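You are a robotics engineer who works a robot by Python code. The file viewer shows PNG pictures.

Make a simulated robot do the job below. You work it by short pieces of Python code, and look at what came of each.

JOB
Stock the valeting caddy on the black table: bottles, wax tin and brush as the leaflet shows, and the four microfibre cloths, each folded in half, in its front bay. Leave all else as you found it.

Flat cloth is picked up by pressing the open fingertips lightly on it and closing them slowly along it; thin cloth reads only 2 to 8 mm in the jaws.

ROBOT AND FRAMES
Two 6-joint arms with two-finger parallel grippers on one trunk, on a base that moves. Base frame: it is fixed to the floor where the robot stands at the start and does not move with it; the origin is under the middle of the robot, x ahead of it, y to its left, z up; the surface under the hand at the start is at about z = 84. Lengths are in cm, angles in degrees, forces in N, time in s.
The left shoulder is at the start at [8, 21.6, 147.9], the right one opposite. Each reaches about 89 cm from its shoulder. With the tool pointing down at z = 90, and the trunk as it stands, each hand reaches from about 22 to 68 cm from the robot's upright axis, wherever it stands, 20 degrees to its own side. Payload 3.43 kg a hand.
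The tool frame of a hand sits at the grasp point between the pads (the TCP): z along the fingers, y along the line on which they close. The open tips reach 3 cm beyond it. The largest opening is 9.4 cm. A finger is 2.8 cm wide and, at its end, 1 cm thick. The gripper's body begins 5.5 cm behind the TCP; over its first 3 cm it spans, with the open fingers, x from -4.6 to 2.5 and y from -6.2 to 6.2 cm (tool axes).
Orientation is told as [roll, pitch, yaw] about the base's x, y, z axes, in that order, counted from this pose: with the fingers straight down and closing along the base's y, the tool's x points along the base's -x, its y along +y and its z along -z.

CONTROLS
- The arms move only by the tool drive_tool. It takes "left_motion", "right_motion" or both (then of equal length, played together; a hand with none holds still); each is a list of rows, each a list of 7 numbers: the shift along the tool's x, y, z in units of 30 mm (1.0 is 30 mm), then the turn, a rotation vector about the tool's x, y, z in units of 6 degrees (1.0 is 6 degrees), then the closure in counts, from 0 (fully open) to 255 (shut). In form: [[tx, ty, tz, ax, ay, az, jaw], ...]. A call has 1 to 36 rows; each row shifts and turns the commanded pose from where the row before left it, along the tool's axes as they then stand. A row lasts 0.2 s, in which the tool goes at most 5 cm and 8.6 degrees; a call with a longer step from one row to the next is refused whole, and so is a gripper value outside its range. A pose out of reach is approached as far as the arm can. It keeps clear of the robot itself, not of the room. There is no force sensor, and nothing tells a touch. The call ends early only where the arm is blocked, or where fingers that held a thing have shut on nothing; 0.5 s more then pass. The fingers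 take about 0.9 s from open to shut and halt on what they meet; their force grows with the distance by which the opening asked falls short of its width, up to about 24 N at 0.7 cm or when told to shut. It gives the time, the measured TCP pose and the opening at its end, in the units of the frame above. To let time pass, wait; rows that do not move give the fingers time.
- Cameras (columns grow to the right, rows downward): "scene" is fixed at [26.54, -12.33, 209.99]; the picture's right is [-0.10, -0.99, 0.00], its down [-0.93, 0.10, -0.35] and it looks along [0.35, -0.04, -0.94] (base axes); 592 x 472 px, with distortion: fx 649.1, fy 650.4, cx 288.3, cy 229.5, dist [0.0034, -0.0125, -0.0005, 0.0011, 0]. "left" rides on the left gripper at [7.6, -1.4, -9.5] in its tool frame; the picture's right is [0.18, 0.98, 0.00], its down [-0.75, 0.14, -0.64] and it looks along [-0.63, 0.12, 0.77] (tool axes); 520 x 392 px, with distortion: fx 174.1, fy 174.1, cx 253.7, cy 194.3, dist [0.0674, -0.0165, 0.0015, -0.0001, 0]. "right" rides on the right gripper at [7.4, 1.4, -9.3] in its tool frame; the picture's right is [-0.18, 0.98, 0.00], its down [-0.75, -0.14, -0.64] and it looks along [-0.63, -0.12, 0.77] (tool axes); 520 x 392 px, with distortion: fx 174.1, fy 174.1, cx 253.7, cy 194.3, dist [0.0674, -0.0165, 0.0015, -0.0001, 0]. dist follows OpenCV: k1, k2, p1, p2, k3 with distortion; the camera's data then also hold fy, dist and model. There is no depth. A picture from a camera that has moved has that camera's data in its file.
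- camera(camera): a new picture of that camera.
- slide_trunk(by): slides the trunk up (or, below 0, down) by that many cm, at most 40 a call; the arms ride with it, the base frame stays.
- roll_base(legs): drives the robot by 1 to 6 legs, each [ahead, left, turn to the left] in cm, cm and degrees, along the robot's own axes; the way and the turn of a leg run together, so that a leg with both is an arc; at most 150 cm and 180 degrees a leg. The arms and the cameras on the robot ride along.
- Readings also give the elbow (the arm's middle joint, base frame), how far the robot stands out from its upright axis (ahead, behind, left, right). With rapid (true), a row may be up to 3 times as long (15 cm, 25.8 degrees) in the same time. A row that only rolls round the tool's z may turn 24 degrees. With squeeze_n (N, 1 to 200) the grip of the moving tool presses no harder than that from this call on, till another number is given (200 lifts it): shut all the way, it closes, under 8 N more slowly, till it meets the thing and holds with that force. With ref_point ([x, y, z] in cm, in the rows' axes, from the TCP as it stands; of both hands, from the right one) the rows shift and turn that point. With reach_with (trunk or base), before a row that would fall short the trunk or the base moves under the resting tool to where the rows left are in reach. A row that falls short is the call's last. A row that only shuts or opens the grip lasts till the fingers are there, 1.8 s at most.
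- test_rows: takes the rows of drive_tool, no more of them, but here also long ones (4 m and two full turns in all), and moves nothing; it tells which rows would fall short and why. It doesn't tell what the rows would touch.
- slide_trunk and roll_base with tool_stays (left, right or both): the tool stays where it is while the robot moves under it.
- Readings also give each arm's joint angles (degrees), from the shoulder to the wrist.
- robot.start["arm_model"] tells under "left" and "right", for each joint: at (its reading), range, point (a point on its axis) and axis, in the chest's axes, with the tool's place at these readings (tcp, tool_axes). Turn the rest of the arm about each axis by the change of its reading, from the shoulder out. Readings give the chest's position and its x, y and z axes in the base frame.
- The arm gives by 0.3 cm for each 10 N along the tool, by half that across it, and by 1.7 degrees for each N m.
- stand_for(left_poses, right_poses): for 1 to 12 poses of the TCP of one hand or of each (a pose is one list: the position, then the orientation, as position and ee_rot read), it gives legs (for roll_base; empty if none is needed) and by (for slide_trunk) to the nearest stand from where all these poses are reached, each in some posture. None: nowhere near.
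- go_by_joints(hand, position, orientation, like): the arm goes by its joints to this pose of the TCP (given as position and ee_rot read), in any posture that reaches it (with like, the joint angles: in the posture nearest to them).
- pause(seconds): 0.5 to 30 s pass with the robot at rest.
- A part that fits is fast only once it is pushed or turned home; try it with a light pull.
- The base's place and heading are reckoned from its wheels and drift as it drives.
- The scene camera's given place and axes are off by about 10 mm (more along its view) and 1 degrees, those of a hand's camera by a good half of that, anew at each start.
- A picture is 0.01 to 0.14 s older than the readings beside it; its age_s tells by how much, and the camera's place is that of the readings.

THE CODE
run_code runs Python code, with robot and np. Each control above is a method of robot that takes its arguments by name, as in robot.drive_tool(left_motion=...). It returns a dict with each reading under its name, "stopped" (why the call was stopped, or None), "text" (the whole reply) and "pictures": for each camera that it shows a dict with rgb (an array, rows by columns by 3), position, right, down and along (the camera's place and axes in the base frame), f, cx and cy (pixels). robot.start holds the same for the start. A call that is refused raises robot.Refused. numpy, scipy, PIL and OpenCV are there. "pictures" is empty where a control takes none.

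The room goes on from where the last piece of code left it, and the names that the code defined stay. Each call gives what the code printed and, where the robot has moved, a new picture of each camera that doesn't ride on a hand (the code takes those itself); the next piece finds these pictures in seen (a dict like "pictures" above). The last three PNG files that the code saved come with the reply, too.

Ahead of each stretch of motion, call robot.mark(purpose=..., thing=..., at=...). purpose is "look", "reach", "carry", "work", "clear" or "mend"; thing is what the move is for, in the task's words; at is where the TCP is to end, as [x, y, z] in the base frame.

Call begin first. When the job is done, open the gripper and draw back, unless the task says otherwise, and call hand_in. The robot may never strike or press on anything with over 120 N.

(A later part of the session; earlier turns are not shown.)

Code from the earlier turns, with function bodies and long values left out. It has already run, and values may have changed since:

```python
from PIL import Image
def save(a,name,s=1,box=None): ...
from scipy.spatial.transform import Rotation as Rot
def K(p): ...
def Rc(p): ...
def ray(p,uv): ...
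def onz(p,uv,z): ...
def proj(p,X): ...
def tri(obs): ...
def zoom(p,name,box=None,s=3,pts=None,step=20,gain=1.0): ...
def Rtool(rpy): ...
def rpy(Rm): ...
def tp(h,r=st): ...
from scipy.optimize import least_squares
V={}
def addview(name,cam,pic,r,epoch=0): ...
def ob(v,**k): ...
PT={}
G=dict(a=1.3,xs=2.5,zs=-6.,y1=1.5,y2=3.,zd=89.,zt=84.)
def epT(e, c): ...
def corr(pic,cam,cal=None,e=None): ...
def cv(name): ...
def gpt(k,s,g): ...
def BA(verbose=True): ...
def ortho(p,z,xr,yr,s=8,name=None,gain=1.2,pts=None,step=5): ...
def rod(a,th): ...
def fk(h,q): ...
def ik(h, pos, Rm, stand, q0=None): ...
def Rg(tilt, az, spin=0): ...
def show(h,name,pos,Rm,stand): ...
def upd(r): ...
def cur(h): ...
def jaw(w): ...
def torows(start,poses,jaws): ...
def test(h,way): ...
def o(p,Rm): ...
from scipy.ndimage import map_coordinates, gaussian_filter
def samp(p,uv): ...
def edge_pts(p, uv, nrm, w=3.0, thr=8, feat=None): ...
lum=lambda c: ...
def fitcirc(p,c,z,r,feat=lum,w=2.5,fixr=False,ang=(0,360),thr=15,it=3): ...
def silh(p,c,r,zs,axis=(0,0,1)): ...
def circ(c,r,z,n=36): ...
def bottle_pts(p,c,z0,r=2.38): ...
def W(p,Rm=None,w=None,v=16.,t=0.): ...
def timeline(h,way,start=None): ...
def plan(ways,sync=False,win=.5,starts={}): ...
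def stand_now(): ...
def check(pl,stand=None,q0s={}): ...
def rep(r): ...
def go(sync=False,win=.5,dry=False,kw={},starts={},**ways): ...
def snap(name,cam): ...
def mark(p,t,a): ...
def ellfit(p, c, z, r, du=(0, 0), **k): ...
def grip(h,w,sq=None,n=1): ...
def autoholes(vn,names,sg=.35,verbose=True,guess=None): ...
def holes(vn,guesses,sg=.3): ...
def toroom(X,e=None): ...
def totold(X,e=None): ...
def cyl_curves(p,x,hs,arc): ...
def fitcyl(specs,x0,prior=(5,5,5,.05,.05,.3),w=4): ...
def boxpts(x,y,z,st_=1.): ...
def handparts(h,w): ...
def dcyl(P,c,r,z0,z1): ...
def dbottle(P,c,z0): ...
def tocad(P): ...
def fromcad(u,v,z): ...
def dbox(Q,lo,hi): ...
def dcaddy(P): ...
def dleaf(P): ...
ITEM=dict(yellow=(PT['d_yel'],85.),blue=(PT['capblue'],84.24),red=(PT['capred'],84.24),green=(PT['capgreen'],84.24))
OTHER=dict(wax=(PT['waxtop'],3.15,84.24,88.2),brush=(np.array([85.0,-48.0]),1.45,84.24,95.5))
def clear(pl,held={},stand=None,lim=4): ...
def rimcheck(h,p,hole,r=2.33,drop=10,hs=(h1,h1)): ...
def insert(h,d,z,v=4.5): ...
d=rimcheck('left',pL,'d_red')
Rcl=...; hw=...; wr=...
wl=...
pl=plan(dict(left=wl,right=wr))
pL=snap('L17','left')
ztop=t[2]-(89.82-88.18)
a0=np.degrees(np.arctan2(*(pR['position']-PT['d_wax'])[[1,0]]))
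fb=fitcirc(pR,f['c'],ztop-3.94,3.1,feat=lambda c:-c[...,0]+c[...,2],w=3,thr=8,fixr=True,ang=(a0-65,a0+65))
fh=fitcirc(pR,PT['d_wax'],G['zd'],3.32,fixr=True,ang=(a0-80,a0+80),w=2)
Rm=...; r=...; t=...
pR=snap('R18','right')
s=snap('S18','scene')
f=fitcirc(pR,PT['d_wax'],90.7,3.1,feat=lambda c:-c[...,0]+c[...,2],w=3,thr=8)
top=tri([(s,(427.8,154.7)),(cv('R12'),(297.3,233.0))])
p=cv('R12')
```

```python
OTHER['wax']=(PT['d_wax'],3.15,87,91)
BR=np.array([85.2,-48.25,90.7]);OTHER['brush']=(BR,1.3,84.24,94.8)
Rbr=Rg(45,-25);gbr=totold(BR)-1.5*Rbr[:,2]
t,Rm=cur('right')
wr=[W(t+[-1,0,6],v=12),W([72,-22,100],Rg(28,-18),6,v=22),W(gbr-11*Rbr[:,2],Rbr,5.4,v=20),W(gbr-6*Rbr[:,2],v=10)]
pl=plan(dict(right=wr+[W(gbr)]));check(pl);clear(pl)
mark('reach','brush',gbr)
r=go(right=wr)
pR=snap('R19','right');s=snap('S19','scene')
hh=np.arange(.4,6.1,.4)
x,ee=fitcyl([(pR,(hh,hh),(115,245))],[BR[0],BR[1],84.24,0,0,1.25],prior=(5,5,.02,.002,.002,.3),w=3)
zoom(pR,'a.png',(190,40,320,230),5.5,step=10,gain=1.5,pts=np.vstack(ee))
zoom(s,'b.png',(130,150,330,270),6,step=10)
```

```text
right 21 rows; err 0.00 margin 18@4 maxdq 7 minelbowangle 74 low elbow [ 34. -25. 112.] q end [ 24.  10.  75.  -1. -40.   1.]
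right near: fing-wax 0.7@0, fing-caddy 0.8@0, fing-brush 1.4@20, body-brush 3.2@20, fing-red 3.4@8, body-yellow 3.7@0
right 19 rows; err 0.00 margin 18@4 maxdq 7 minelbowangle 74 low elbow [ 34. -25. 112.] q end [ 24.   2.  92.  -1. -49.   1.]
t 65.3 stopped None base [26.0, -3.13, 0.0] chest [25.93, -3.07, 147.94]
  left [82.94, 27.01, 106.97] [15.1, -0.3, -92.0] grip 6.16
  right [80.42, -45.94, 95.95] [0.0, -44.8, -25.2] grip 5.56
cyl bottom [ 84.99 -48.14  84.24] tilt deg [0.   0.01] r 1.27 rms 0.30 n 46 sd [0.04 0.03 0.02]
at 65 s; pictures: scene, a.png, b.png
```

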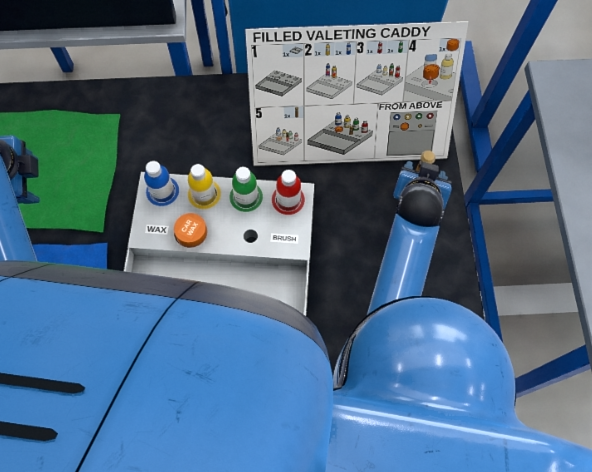

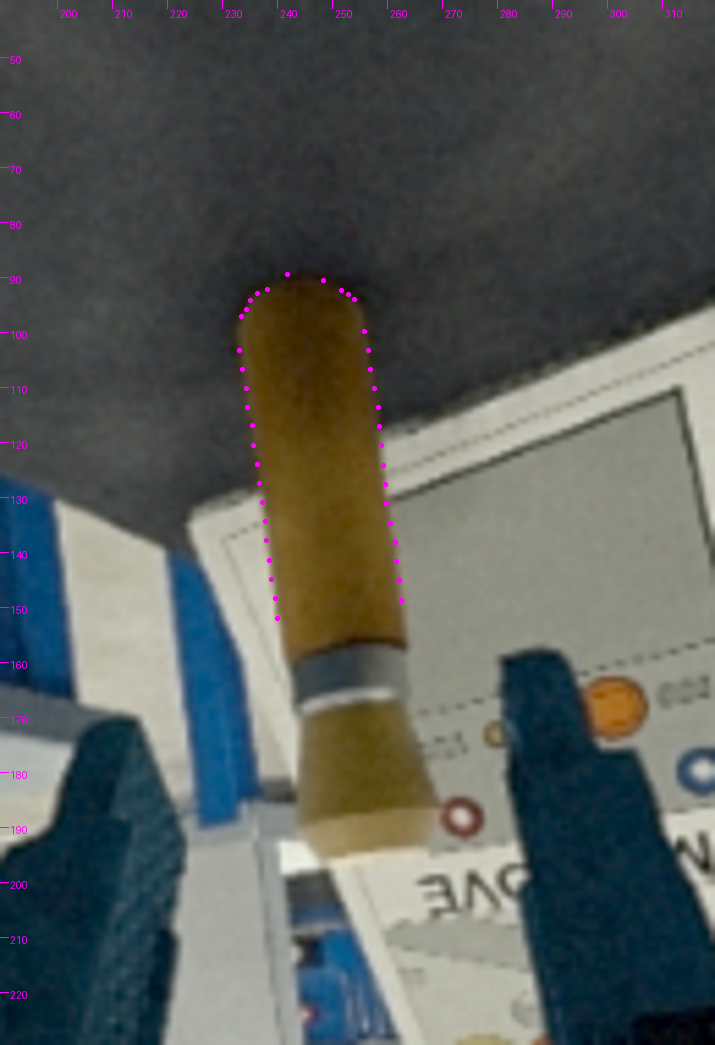

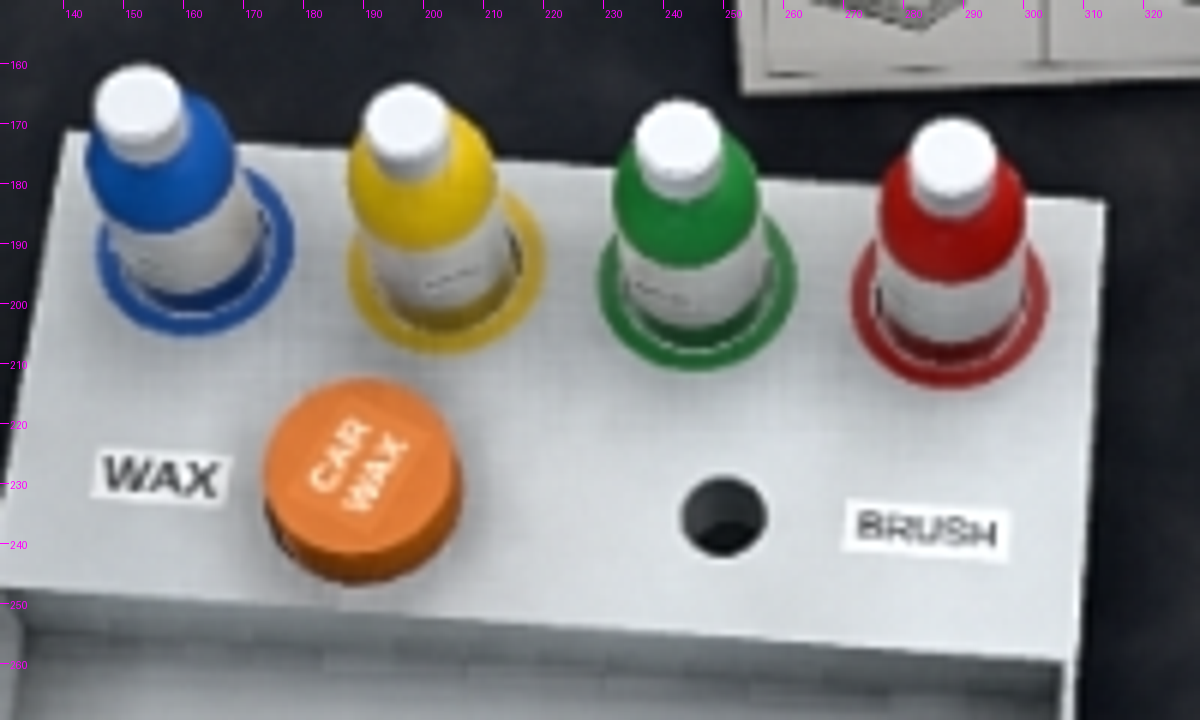

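```python
BR=np.array([85.04,-48.17,90.6]);gbr=totold(BR)-1.5*Rbr[:,2]
r=go(right=[W(gbr,Rbr,4.2,v=8)],win=.4)
r=grip('right',0,14)
pR=snap('R20','right');t,Rm=cur('right');t0=toroom(t)
hh=np.arange(.4,4.1,.3)
x,ee=fitcyl([(pR,(hh,hh),(115,245))],[BR[0],BR[1],84.24,0,0,1.27],prior=(5,5,.02,.002,.002,.1),w=3)
zoom(pR,'b.png',(190,70,320,240),5,step=10,gain=1.5,pts=np.vstack(ee))
offb=Rm.T@(x[:3]-t0);print(offb,x[:3]-t0)
if 2.2<r['right_grip_width']<3.2:
    Rbp=Rot.from_euler('z',15,degrees=True).as_matrix()@Rm
    hbr=totold([*PT['d_brush'][:2],G['zd']+.4])-Rbp@offb
    wr=[W(t+[-1,.5,7.5],v=13),W([hbr[0]-.5,-26,hbr[2]+3.2],Rot.from_euler('z',11,degrees=True).as_matrix()@Rm,v=18),W(hbr+[0,0,2.6],Rbp,v=16),W(hbr,v=6)]
    pl=plan(dict(right=wr+[W(hbr-[0,0,4.4])]));check(pl);clear(pl,{'right':'brush'})
    B=np.array([toroom(p+Rq@offb) for p,Rq in pl['right'][0]]);print('brush foot to red bottle',np.linalg.norm(B[:,:2]-PT['d_red'][:2],axis=1).min()-2.35-1.4)
```

```text
right 6 rows; err 0.00 margin 56@0 maxdq 5 minelbowangle 75 low elbow [ 39. -27. 112.] q end [ 24.  10.  75.  -1. -40.   1.]
t 66.9 stopped None base [26.0, -3.13, 0.0] chest [25.95, -3.07, 147.94]
  left [82.95, 27.01, 106.96] [15.1, -0.3, -92.0] grip 6.16
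  right [84.36, -47.57, 91.67] [0.2, -45.2, -24.9] grip 4.16
t 68.0 stopped None base [26.0, -3.13, 0.0] chest [25.94, -3.07, 147.94]
  left [82.94, 27.01, 106.97] [15.1, -0.3, -92.0] grip 6.16
  right [84.31, -47.56, 91.69] [0.2, -45.2, -24.9] grip 2.58
cyl bottom [ 85.01 -48.11  84.24] tilt deg [0.01 0.02] r 1.28 rms 0.36 n 39 sd [0.05 0.03 0.02]
[ 4.56 -0.01  5.98] [ 0.94 -0.43 -7.45]
right 21 rows; err 0.00 margin 31@10 maxdq 7 minelbowangle 77 low elbow [ 34. -25. 112.] q end [-32.  -8.  96. -35. -57.  53.]
right near: fing-caddy 0.3@20, fing-red 3.5@12
brush foot to red bottle 3.601838588269271
at 68 s; pictures: scene, b.png
```

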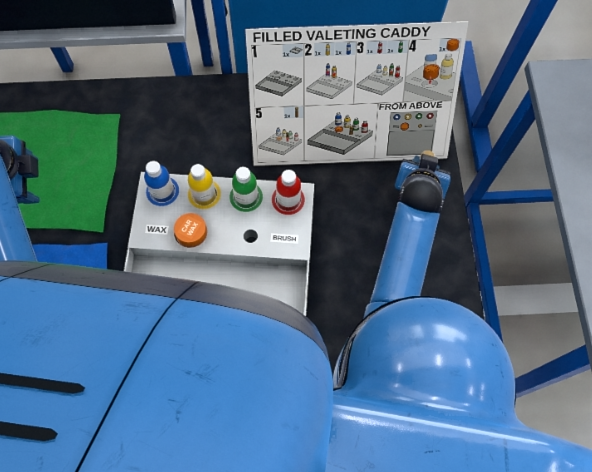

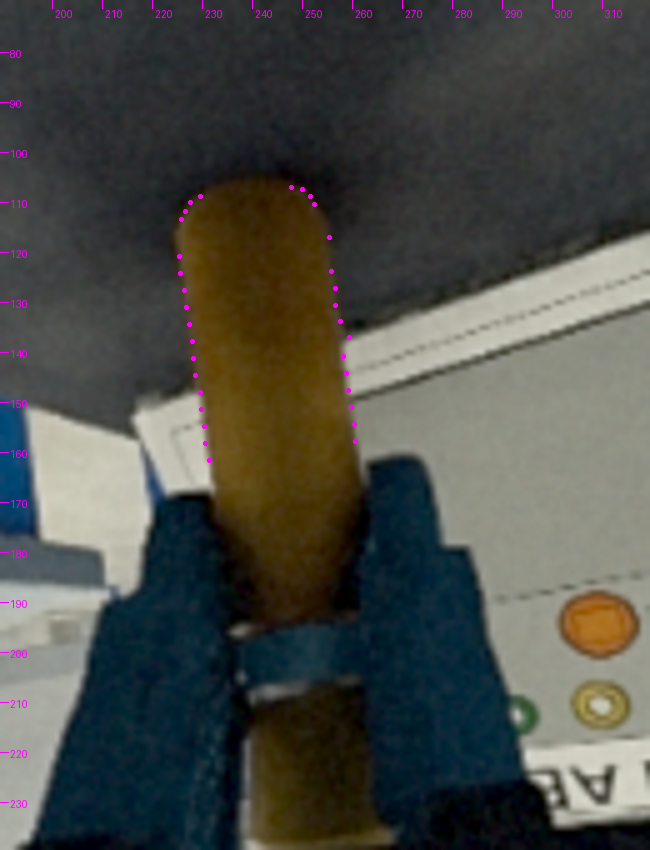

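```python
mark('carry','brush',hbr-[0,0,4.4])
r=go(right=wr)
pR=snap('R21','right');t,Rm=cur('right');t0=toroom(t);b0=t0+Rm@offb
hh=np.arange(1.2,4.1,.25)
x,ee=fitcyl([(pR,(hh,hh),(115,245))],[*b0,0,0,1.27],prior=(5,5,.02,.004,.002,.1),w=2.5)
a0=np.degrees(np.arctan2(*(pR['position']-PT['d_brush'])[[1,0]]))
fh=fitcirc(pR,PT['d_brush'],G['zd'],1.43,fixr=False,ang=(a0-85,a0+85),w=2);print('hole',fh['c'],fh['r'],fh['n'],PT['d_brush'],'expected foot',b0,'foot-hole',x[:2]-fh['c'])
zoom(pR,'a.png',(205,80,285,170),11,step=10,gain=1.5,pts=np.vstack(ee+[fh['e'][::4]]))
```

```text
right 19 rows; err 0.01 margin 31@10 maxdq 7 minelbowangle 77 low elbow [ 34. -25. 112.] q end [-32.  -9. 105. -32. -63.  48.]
t 72.1 stopped None base [26.0, -3.13, 0.1] chest [25.96, -3.07, 147.94]
  left [82.96, 27.01, 106.96] [15.1, -0.3, -92.0] grip 6.16
  right [73.83, -10.97, 96.71] [0.0, -45.3, -9.9] grip 2.58
cyl bottom [ 74.44 -11.24  89.26] tilt deg [-0.01  0.02] r 1.25 rms 0.32 n 43 sd [0.04 0.02 0.02]
hole [ 74.48 -11.32] 1.427 72 [ 74.46 -11.29  88.92] expected foot [ 74.58 -11.3   89.26] foot-hole [-0.04  0.07]
at 72 s; pictures: scene, a.png
```

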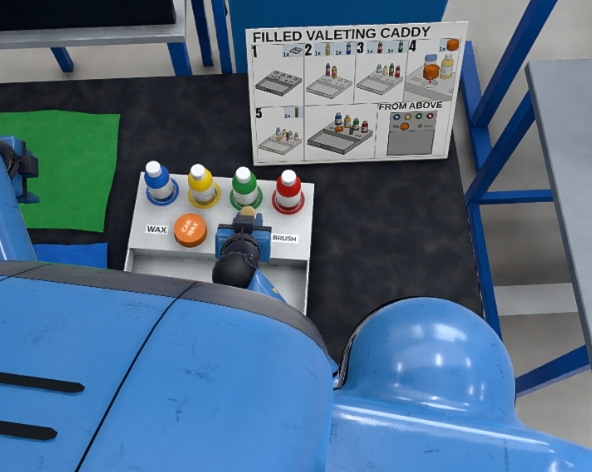

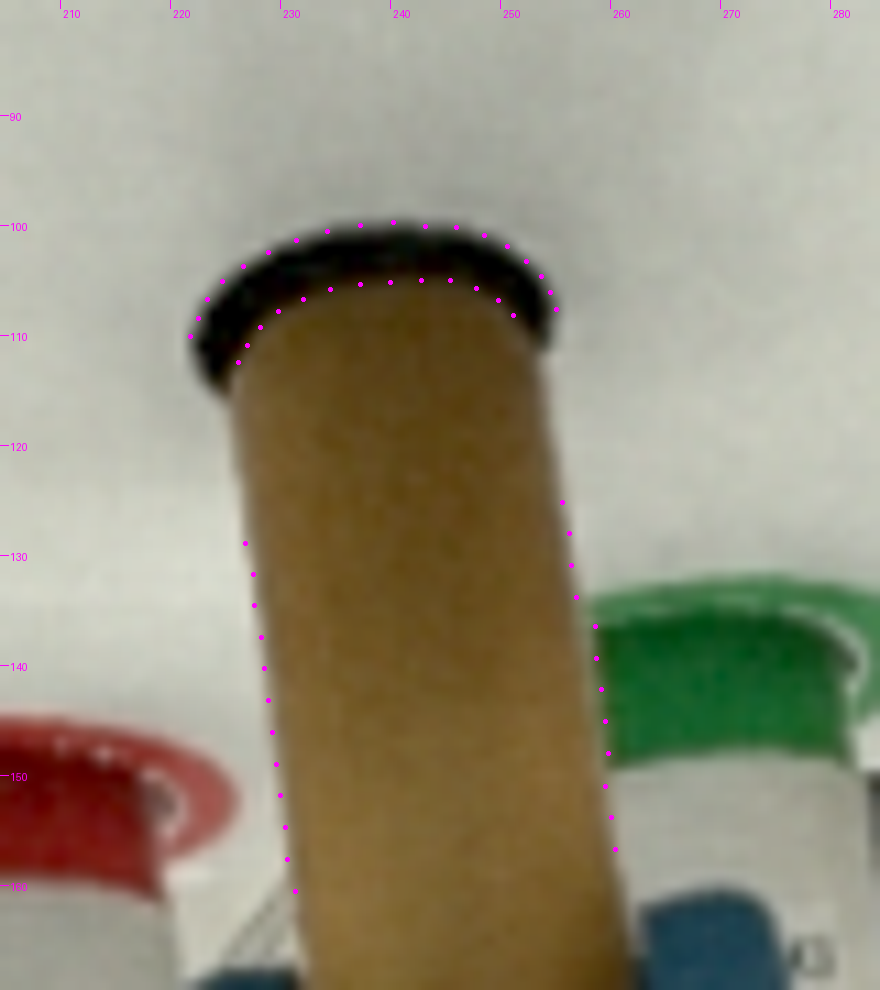

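```python
t,Rm=cur('right');a=t+[0,-.07,0]
r=go(right=[W(a,Rm,v=3,t=.2),W([a[0],a[1],92.28],v=4)],win=.2)
if r['right_position'][2]<92.7:
    t,Rm=cur('right');mark('clear','brush',t-8*Rm[:,2]);r=grip('right',4.6)
    OTHER['brush']=(PT['d_brush'],1.45,84.95,95.5)
pR=snap('R22','right')
zoom(pR,'a.png',(140,60,380,250),4,gain=1.3)
BA(False)
ZC=84.45
ims=[ortho(cv(n),ZC,(42,120),(10,90),7,f'o{n}.png',gain=1.4) for n in('S0','L0','L3','R3','L17','L4')]
def sheet(names,out,cols=3):
    I=[Image.open(n) for n in names];w,h=I[0].size;S_=Image.new('RGB',(w*cols,h*((len(I)+cols-1)//cols)))
    for i,im in enumerate(I):S_.paste(im,(w*(i%cols),h*(i//cols)))
    S_.save(out)
sheet([f'o{n}.png' for n in('S0','L0','L3','R3','L17','L4')],'b.png')
import os
for n in('S0','L0','L3','R3','L17','L4'):os.remove(f'o{n}.png')
```

```text
right 8 rows; err 0.01 margin 43@0 maxdq 2 minelbowangle 96 low elbow [ 33. -25. 112.] q end [-32.  -8.  96. -35. -56.  53.]
t: 74.7
left_position: [82.95, 27.09, 106.93]
left_ee_rot: [15.1, -0.3, -91.9]
left_grip_width: 6.16
left_joint angles: [11.7, 18.3, 0.0, 100.6, 3.9, -104.2, -102.0]
left_elbow: [48.6, 21.4, 114.7]
right_position: [73.88, -10.75, 95.64]
right_ee_rot: [0.3, -48.3, -10.4]
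right_grip_width: 2.6
right_joint angles: [-33.8, -8.9, 0.0, 101.5, -36.8, -59.3, 53.5]
right_elbow: [32.2, -25.7, 111.6]
right joints allow a turn about the tool's z of: [110.0, -220.0]
trunk travel left (down, up): [-81.2, 2.8]
robot x, y, heading: [26.0, -3.12, 0.1]
stands out: [62.0, 40.0, 41.0, 33.0]
chest position: [25.97, -3.02, 147.93]
chest axes: [[1.0, -0.0041, -0.0004], [0.0041, 1.0, -0.0003], [0.0004, 0.0003, 1.0]]
stopped in row 8 (right hand): the arm was blocked; the commanded pose is now the measured one
t 74.7 stopped stopped in row 8 (right hand): the arm was blocked; the commanded pose is now the measured one base [26.0, -3.12, 0.1] chest [25.97, -3.02, 147.93]
  left [82.95, 27.09, 106.93] [15.1, -0.3, -91.9] grip 6.16
  right [73.88, -10.75, 95.64] [0.3, -48.3, -10.4] grip 2.6
at 75 s; pictures: scene, a.png, b.png
```

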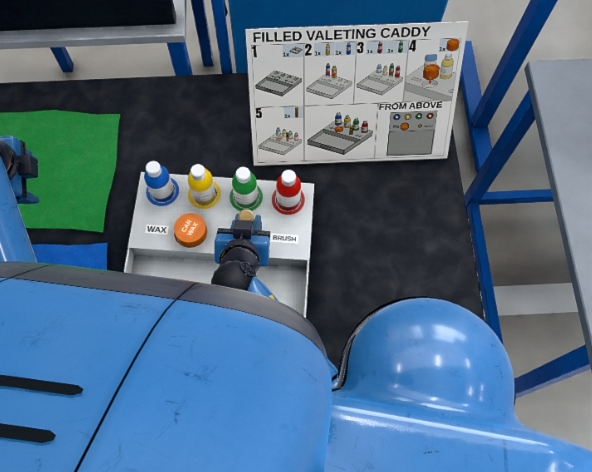

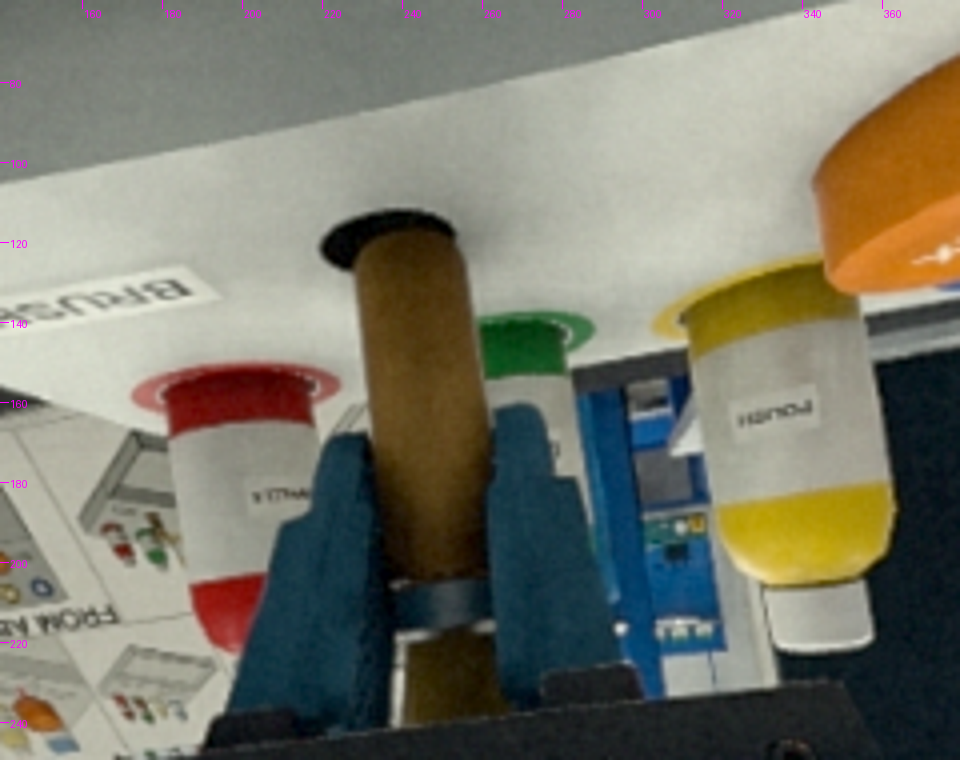

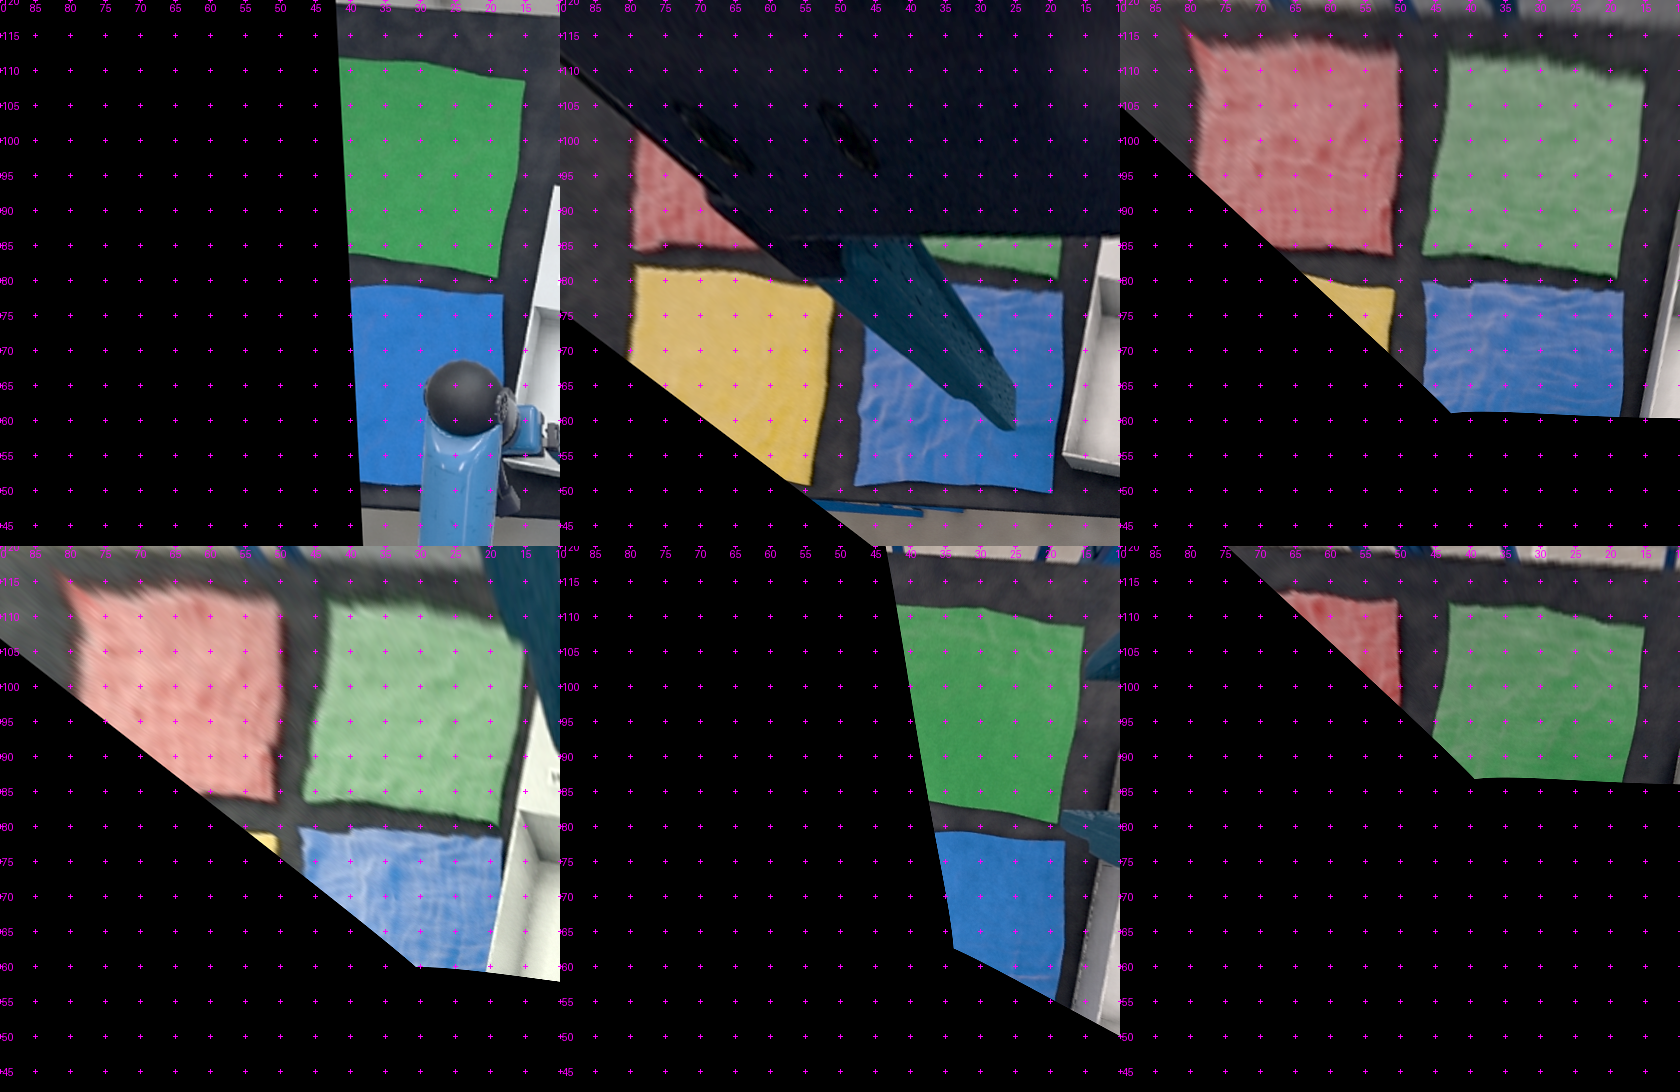

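```python
r=upd(robot.pause(seconds=.5));rep(r)
pR=snap('R22','right');s=snap('S22','scene');t,Rm=cur('right');t0=toroom(t)
hh=np.arange(1.0,3.6,.2)
x,ee=fitcyl([(pR,(hh,hh),(115,245))],[74.6,-11.0,88.95,0,0,1.26],prior=(5,5,.03,.05,.03,.015),w=3)
fh=fitcirc(pR,PT['d_brush'],G['zd'],1.43,fixr=True,ang=(a0-60,a0+110),w=2.5);print('hole',fh['c'],fh['r'],fh['n'],PT['d_brush'],'foot-hole',x[:2]-fh['c'],'foot in tool',Rm.T@(x[:3]-t0),'before',offb)
for n,uv in(('d_fl',(140.4,171)),('d_fr',(313.7,182.6))):print(n,proj(s,PT[n]))
zoom(pR,'a.png',(205,95,285,235),8,step=10,gain=1.6,pts=np.vstack(ee+[fh['e'][::4]]))
zoom(cv('R21'),'b.png',(205,95,285,235),8,step=10,gain=1.6)
d_=np.abs(s['rgb'].astype(int)-cv('S19')['rgb']).sum(-1);zoom(np.clip(d_*2,0,255).astype(np.uint8),'c.png',(110,140,340,290),4)
```

```text
t 75.2 stopped None base [26.0, -3.13, 0.1] chest [25.94, -3.07, 147.93]
  left [82.95, 27.03, 106.96] [15.1, -0.3, -92.0] grip 6.16
  right [73.8, -10.86, 95.64] [0.4, -48.2, -10.5] grip 2.58
cyl bottom [ 74.59 -11.02  88.94] tilt deg [-6.42  1.33] r 1.20 rms 0.48 n 43 sd [0.13 0.04 0.03]
hole [ 74.51 -11.25] 1.43 72 [ 74.46 -11.24  88.93] foot-hole [0.08 0.24] foot in tool [4.32 0.11 5.22] before [ 4.56 -0.01  5.98]
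d_fl [[140.59 171.73]]
d_fr [[313.91 182.95]]
Traceback (most recent call last):
  File "code43", line 10, in <module>
    d_=np.abs(s['rgb'].astype(int)-cv('S19')['rgb']).sum(-1);zoom(np.clip(d_*2,0,255).astype(np.uint8),'c.png',(110,140,340,290),4)
                                                             ~~~~^^^^^^^^^^^^^^^^^^^^^^^^^^^^^^^^^^^^^^^^^^^^^^^^^^^^^^^^^^^^^^^^^^
  File "code2", line 27, in zoom
    x=(u-box[0]+.5)*s; d.line([x,0,x,8],fill=(255,0,255)); d.text((x+2,8),str(u),fill=(255,0,255))
                       ~~~~~~^^^^^^^^^^^^^^^^^^^^^^^^^^^^
TypeError: color must be int or single-element tuple
at 75 s; pictures: scene, a.png, b.png
```

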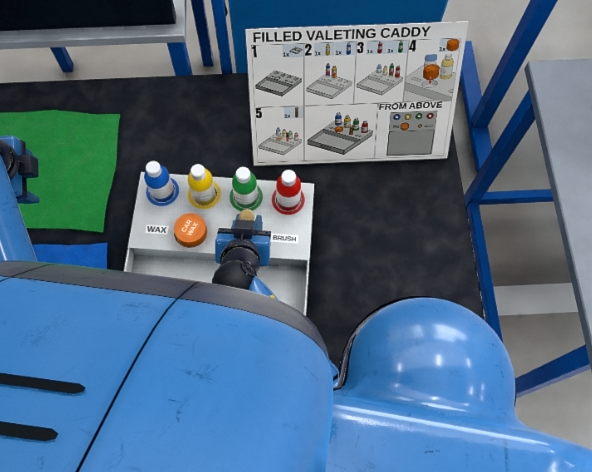

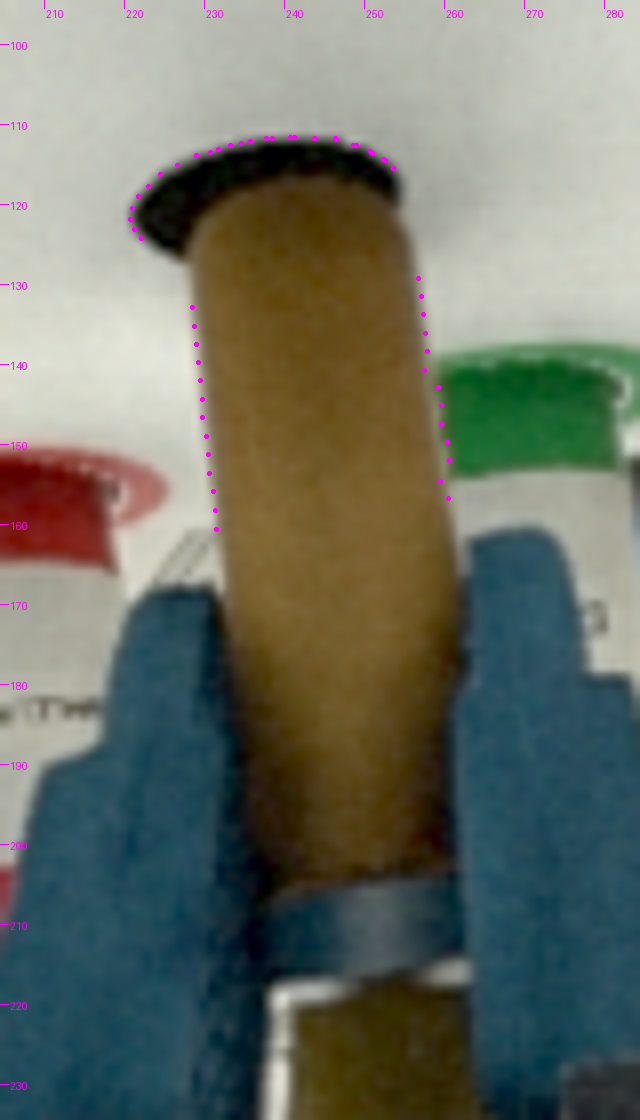

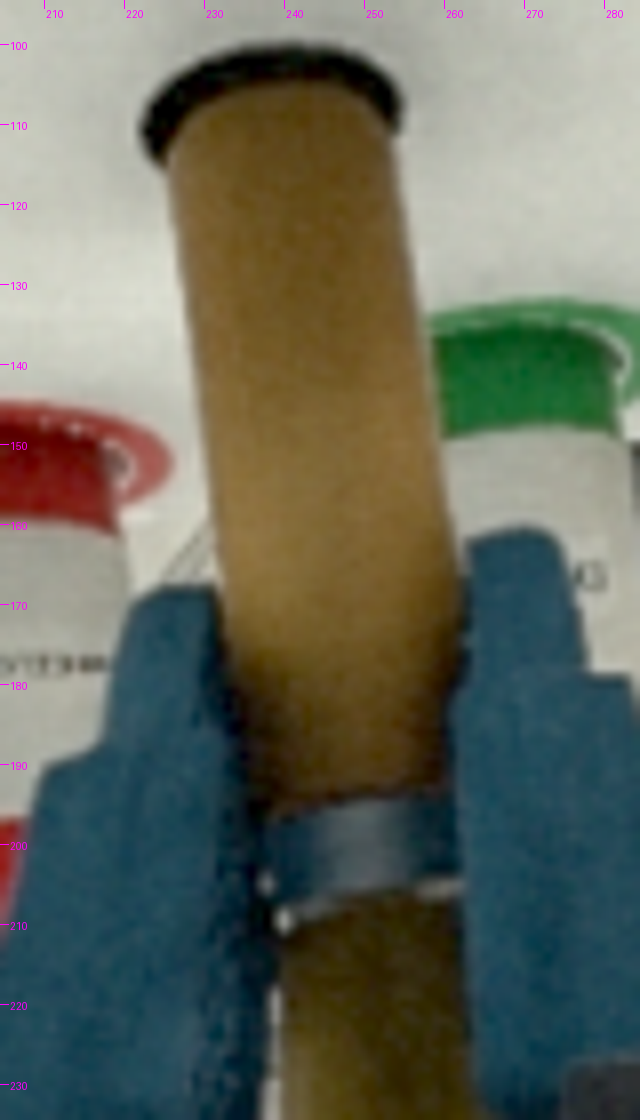

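```python
red=lambda c:-c[...,0]
c0=onz(pR,(242,116.8),88.95);dv=(c0-pR['position'])[:2];dv/=np.linalg.norm(dv)
ff=fitcirc(pR,c0[:2]+1.25*dv,88.95,1.25,feat=red,fixr=True,ang=(a0-60,a0+45),w=2,thr=5);print('foot',ff['c'],ff['n'],'hole',fh['c'],ff['c']-fh['c'])
# same measure on the earlier picture, and on the table at the pick
p=cv('R21');f1=fitcirc(p,(74.45,-11.24),89.26,1.25,feat=red,fixr=True,ang=(a0-60,a0+60),w=2,thr=5);f2=fitcirc(p,PT['d_brush'],G['zd'],1.43,fixr=True,ang=(a0-80,a0+80),w=2);print('before',f1['c'],f2['c'])
zoom(s,'a.png',(225,195,270,240),18,step=5,pts=proj(s,circ(ff['c'],1.0,88.95+10.35,12)))
s0=cv('S18');zoom(s0,'b.png',(405,135,450,180),18,step=5,pts=proj(s0,circ((85.03,-48.12),1.0,84.24+10.35,12)))
zoom(pR,'c.png',(205,95,285,175),10,step=10,gain=1.6,pts=np.vstack([ff['e'][::4],proj(pR,circ(ff['c'],1.25,88.95,12))]))
```

```text
foot [ 75.15 -11.26] 62 hole [ 74.51 -11.25] [ 0.64 -0.01]
before [ 74.46 -11.21] [ 74.5  -11.26]
at 75 s; pictures: a.png, b.png, c.png
```

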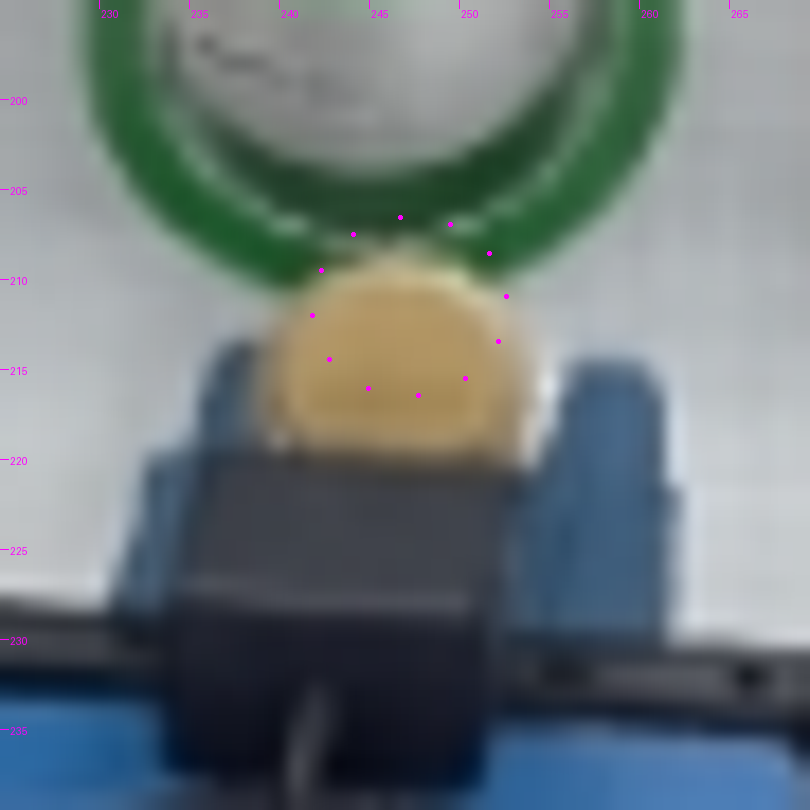

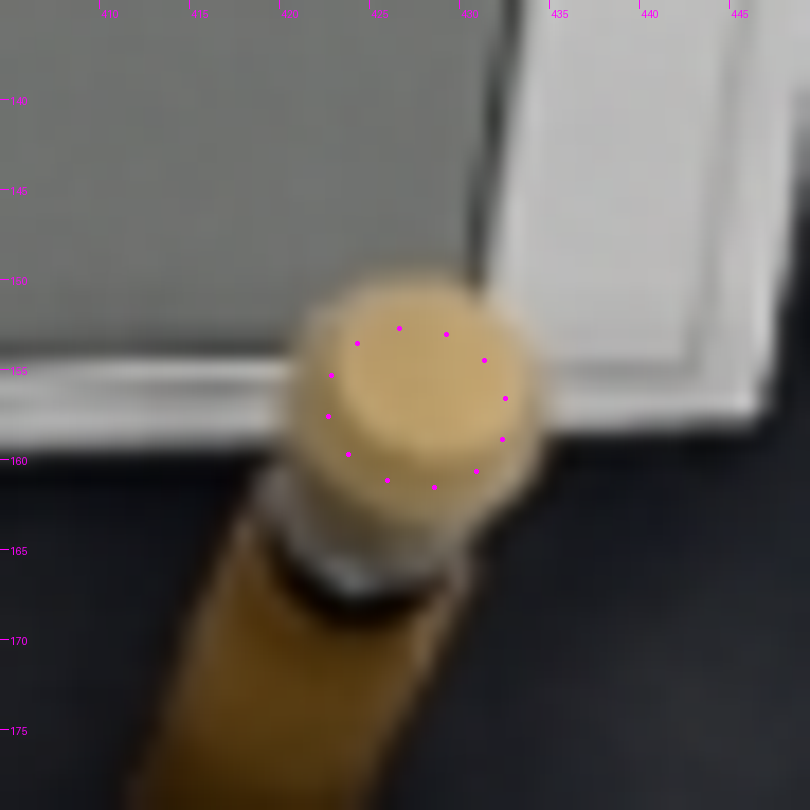

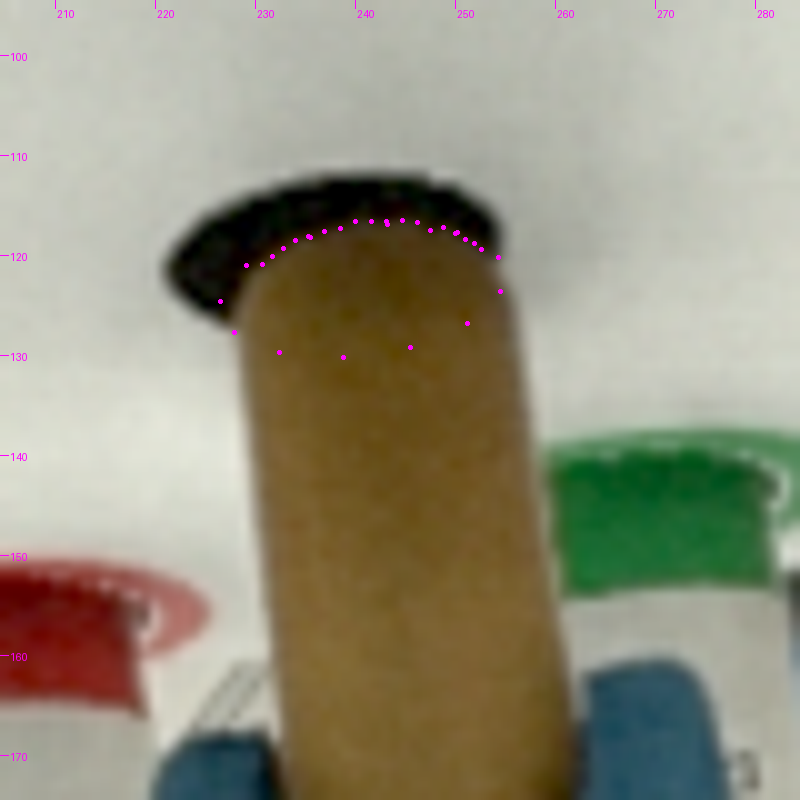

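```python
def gen_profile(p,c,ax,r,hs):
    c=np.array(c,float);ax=np.array(ax,float);ax/=np.linalg.norm(ax);d=p['position']-c;d-=ax*(d@ax);d/=np.linalg.norm(d);e=np.cross(ax,d)
    return np.mean([samp(p,proj(p,[c+ax*h+r*(np.cos(k)*d+np.sin(k)*e) for h in hs])) for k in np.linspace(-.35,.35,7)],0),d
def brush_edges(p,c,ax=(0,0,1),r=1.26,verbose=True):
    hs=np.arange(-1.2,8.6,.02);pr,d=gen_profile(p,c,ax,r,hs);out=[];ax=np.array(ax,float)/np.linalg.norm(ax)
    for lo,hi,f in((-.9,.9,pr[:,0]-pr[:,2]),(5.7,7.1,-(pr[:,0]-pr[:,2]))):
        g=np.gradient(gaussian_filter(f,4));m=(hs>lo)&(hs<hi);g=np.where(m,g,0);i=g.argmax();w=np.clip(g-.5*g[i],0,None)*(np.abs(hs-hs[i])<.4);h=(w*hs).sum()/w.sum()
        out.append(proj(p,np.array(c)+ax*h+r*d)[0])
        if verbose: print('   h %.2f'%h,out[-1],end='')
    if verbose: print()
    return out
E={}
for n,c,ax in(('R12',(85.03,-48.1,84.24),(0,0,1)),('R19',(85.03,-48.1,84.24),(0,0,1)),('R20',(85.03,-48.1,84.24),(0,0,1)),('R21',(74.5,-11.22,89.26),(0,0,1)),('R22',(75.2,-11.15,88.93),(-.08,.015,1))):
    print(n,end='');E[n]=brush_edges(cv(n),c,ax)
def nearpt(p,c,ax,h,r=1.26):
    ax=np.array(ax,float)/np.linalg.norm(ax);d=p['position']-c;d-=ax*(d@ax);d/=np.linalg.norm(d);return proj(p,np.array(c)+ax*h+r*d)[0]
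def f(x):
    c=np.array([x[0],x[1],x[2]]);r_=[]
    for n,e,sg in(('R12',E['R12'],.5),('R19',E['R19'],.3),('R20',E['R20'],.3)):
        for h,uv in zip((0,x[3]),e): r_+=list((nearpt(cv(n),c,(0,0,1),h)-uv)/sg)
    return np.r_[r_,(x[2]-84.24)/.1]
s_=least_squares(f,[85.03,-48.1,84.24,6.5]);print(s_.x,s_.fun,np.sqrt(np.diag(np.linalg.inv(s_.jac.T@s_.jac))))
t,Rm=V['R20']['right'];ob_=Rm.T@(totold(s_.x[:3])-t);t,Rm=V['R21']['right'];print('foot in first try',toroom(t+Rm@ob_),'hole',f2['c'])
HF=s_.x[3]
```

```text
R12   h -0.02 [287.3 189.6]   h 6.97 [292.9  214.27]
R19   h -0.06 [242.82  90.23]   h 7.01 [251.78 155.89]
R20   h -0.08 [237.86 105.45]   h 7.04 [249.97 193.8 ]
R21   h -0.02 [238.45 105.15]   h 7.01 [250.36 193.22]
R22   h 0.11 [241.26 116.95]   h 7.05 [252.86 201.83]
[ 84.96 -48.06  84.22   7.06] [ 0.01 -0.48  0.17  0.14 -0.03 -0.5   0.05  0.12  0.01  0.5  -0.07 -0.11
 -0.17] [0.08 0.05 0.07 0.05]
foot in first try [ 74.51 -11.28  89.24] hole [ 74.5  -11.26]
at 75 s; pictures: none, as the robot has not moved
```

```python
c0=s_.x[:3];o_,d_=ray(cv('S18'),(427.8,154.7));k=np.linalg.lstsq(d_[:2,None],c0[:2]-o_[:2],rcond=None)[0][0];LB=(o_+k*d_)[2]-c0[2];print('length',LB)
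def brushpose(p,s,topuv,x0,zprior=None):
    ax0=(x0[3],x0[4],1);e=brush_edges(p,x0[:3],ax0)
    x=np.array([*x0,1.26]);hh=np.arange(1.3,3.6,.2);dat=[]
    for C in cyl_curves(p,x,(hh,hh),None):
        uv=proj(p,C);tg=np.gradient(uv,axis=0);n=np.c_[tg[:,1],-tg[:,0]];n/=np.linalg.norm(n,axis=1)[:,None];ee,ok=edge_pts(p,uv,n,3,12);dat.append((ee,n,ok))
    def f(y):
        ax=np.array([y[3],y[4],1.]);ax/=np.linalg.norm(ax);r_=[]
        for h,uv in zip((0,HF),e): r_.append((nearpt(p,y[:3],ax,h)-uv)[1]/.25)
        m=[np.mean((((proj(p,C)-ee)*n).sum(1))[ok]) for C,(ee,n,ok) in zip(cyl_curves(p,[*y,1.26],(hh,hh),None),dat)]
        r_.append((m[0]+m[1])/2/.2)
        if topuv is not None: r_+=list((proj(s,y[:3]+ax*LB)[0]-topuv)/.6)
        r_+=list((y[3:]-x0[3:])/.03)
        if zprior: r_.append((y[2]-zprior[0])/zprior[1])
        return np.array(r_)
    q=least_squares(f,x0);print('foot',q.x[:3],'tilt',np.degrees(q.x[3:]),'res',q.fun,'sd',np.sqrt(np.diag(np.linalg.inv(q.jac.T@q.jac)))[:3]);return q.x
xb=brushpose(cv('R22'),cv('S22'),(246,215),np.array([75.3,-11.15,88.93,-.1,.015]),(88.93,.08))
t,Rm=cur('right');offb=Rm.T@(totold(xb[:3])-t);axb=np.array([xb[3],xb[4],1]);axb/=np.linalg.norm(axb)
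Rn=Rot.from_rotvec(np.cross(axb,[0,0,1])).as_matrix()@Rm;print(rpy(Rn),offb)
HB=np.array([*fh['c'],G['zd']])
tg=totold(HB+[-.02,0,.2])-Rn@offb;print(t,tg,'lowest finger corner above foot',(Rn@np.array([1.4,0,3])-Rn@offb)[2])
mark('mend','brush',tg)
r=go(right=[W(t+[0,0,.7],v=3),W(tg+[0,0,.6],Rn,v=3,t=.4),W(tg,v=1.5)],win=.2)
pR=snap('R23','right');s=snap('S23','scene');t,Rm=cur('right');b0=toroom(t+Rm@offb);print('expected',b0,'top uv',proj(s,b0+[0,0,LB]))
fh2=fitcirc(pR,HB,G['zd'],1.43,fixr=True,ang=(a0-80,a0+80),w=2);print('hole',fh2['c'])
xb=brushpose(pR,s,None,np.array([*b0,0,0]),(b0[2],.08))
zoom(s,'a.png',(225,195,270,240),16,step=5,pts=proj(s,circ(b0,1.0,b0[2]+LB,12)))
zoom(pR,'b.png',(205,90,285,170),10,step=10,gain=1.6,pts=proj(pR,circ(b0,1.26,b0[2],16)))
```

```text
length 11.402667921653233
   h 0.09 [241.63 116.89]   h 7.06 [252.68 201.45]
foot [ 75.41 -11.27  88.96] tilt [-6.75  1.39] res [-0.1  -0.   -0.01  0.08 -0.27 -0.59  0.31  0.32] sd [0.06 0.03 0.02]
[  0.58 -41.36 -10.63] [3.74 0.   5.85]
[ 73.8  -10.86  95.64] [ 73.67 -11.01  95.98] lowest finger corner above foot 3.6824128027600116
right 7 rows; err 0.01 margin 42@3 maxdq 4 minelbowangle 102 low elbow [ 33. -25. 112.] q end [-31.  -7. 104. -28. -66.  46.]
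t 76.7 stopped None base [26.0, -3.13, 0.1] chest [25.95, -3.07, 147.94]
  left [82.95, 27.03, 106.92] [15.1, -0.3, -92.0] grip 6.16
  right [73.66, -10.98, 95.97] [0.3, -41.5, -10.4] grip 2.58
expected [ 74.49 -11.25  89.11] top uv [[247.19 212.11]]
hole [ 74.49 -11.28]
   h -0.00 [240.97 116.93]   h 7.05 [251.99 201.41]
foot [ 74.5  -11.27  89.1 ] tilt [-0.13  0.09] res [-0.01  0.03  0.   -0.08  0.05 -0.1 ] sd [0.09 0.06 0.06]
at 77 s; pictures: scene, a.png, b.png
```

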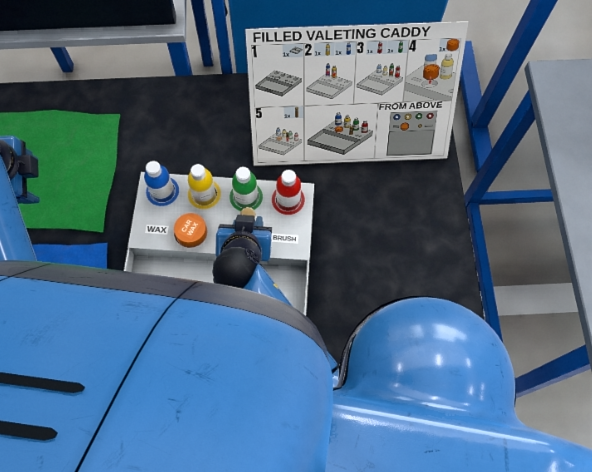

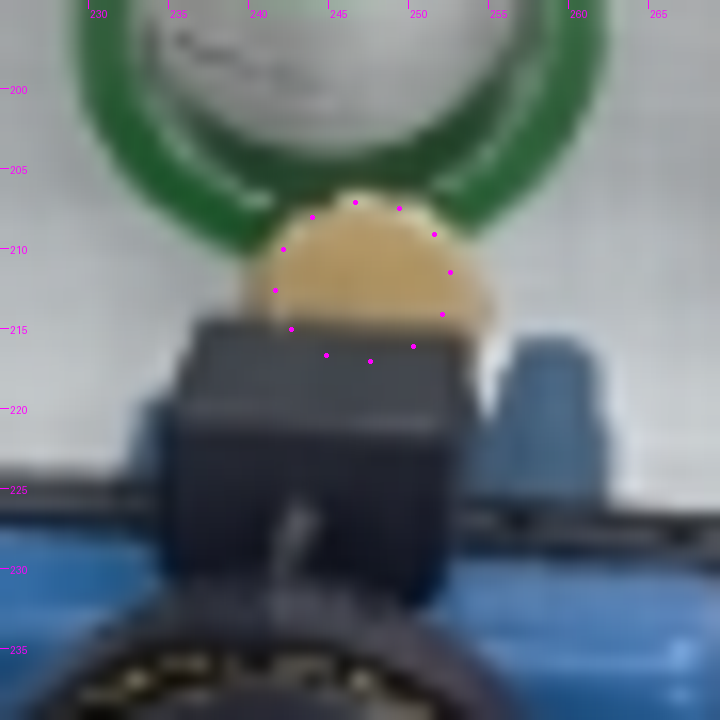

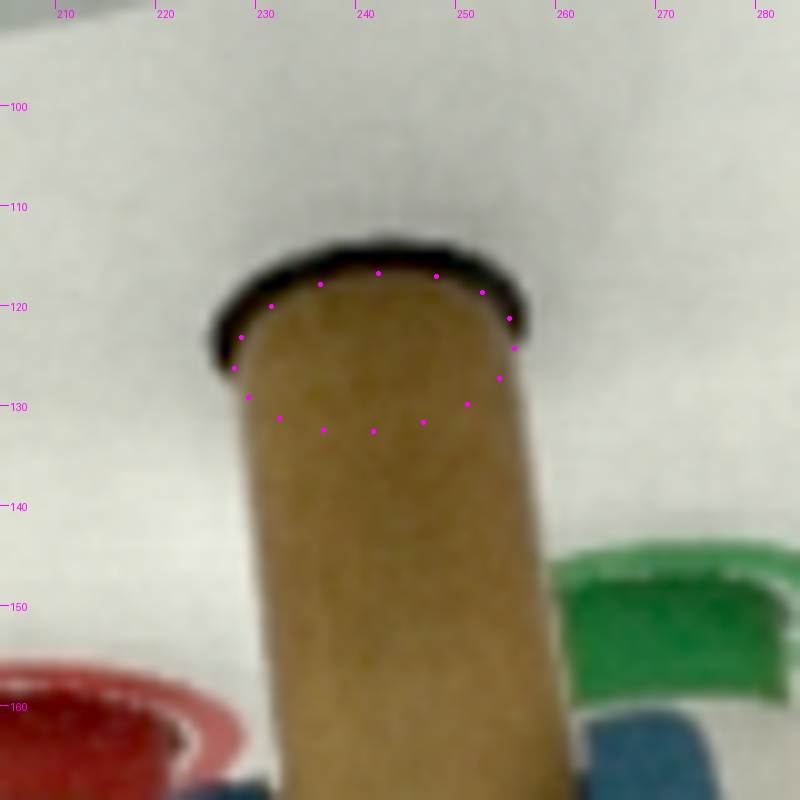

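```python
t,Rm=cur('right');t_start=t.copy()
mark('mend','brush',t-[0,0,3.7])
r=go(right=[W(t+[-.05,-.01,-.6],Rm,v=1.0)],win=.2)
pR=snap('R24','right');t,Rm=cur('right');b0=toroom(t+Rm@offb);print('moved',t-t_start,'expected foot',b0)
brush_edges(pR,b0)
zoom(pR,'b.png',(205,90,285,230),7,step=10,gain=1.6,pts=proj(pR,circ(b0,1.26,b0[2],16)))
```

```text
right 5 rows; err 0.00 margin 43@0 maxdq 0 minelbowangle 103 low elbow [ 33. -25. 112.] q end [-31.  -8. 103. -29. -65.  47.]
t 77.8 stopped None base [26.0, -3.13, 0.1] chest [25.95, -3.07, 147.94]
  left [82.95, 27.03, 106.92] [15.1, -0.3, -92.0] grip 6.16
  right [73.61, -10.97, 95.34] [0.3, -41.5, -10.4] grip 2.58
moved [-0.05  0.01 -0.63] expected foot [ 74.44 -11.24  88.48]
   h 0.44 [241.52 121.91]   h 7.06 [251.92 201.53]
at 78 s; pictures: scene, b.png
```

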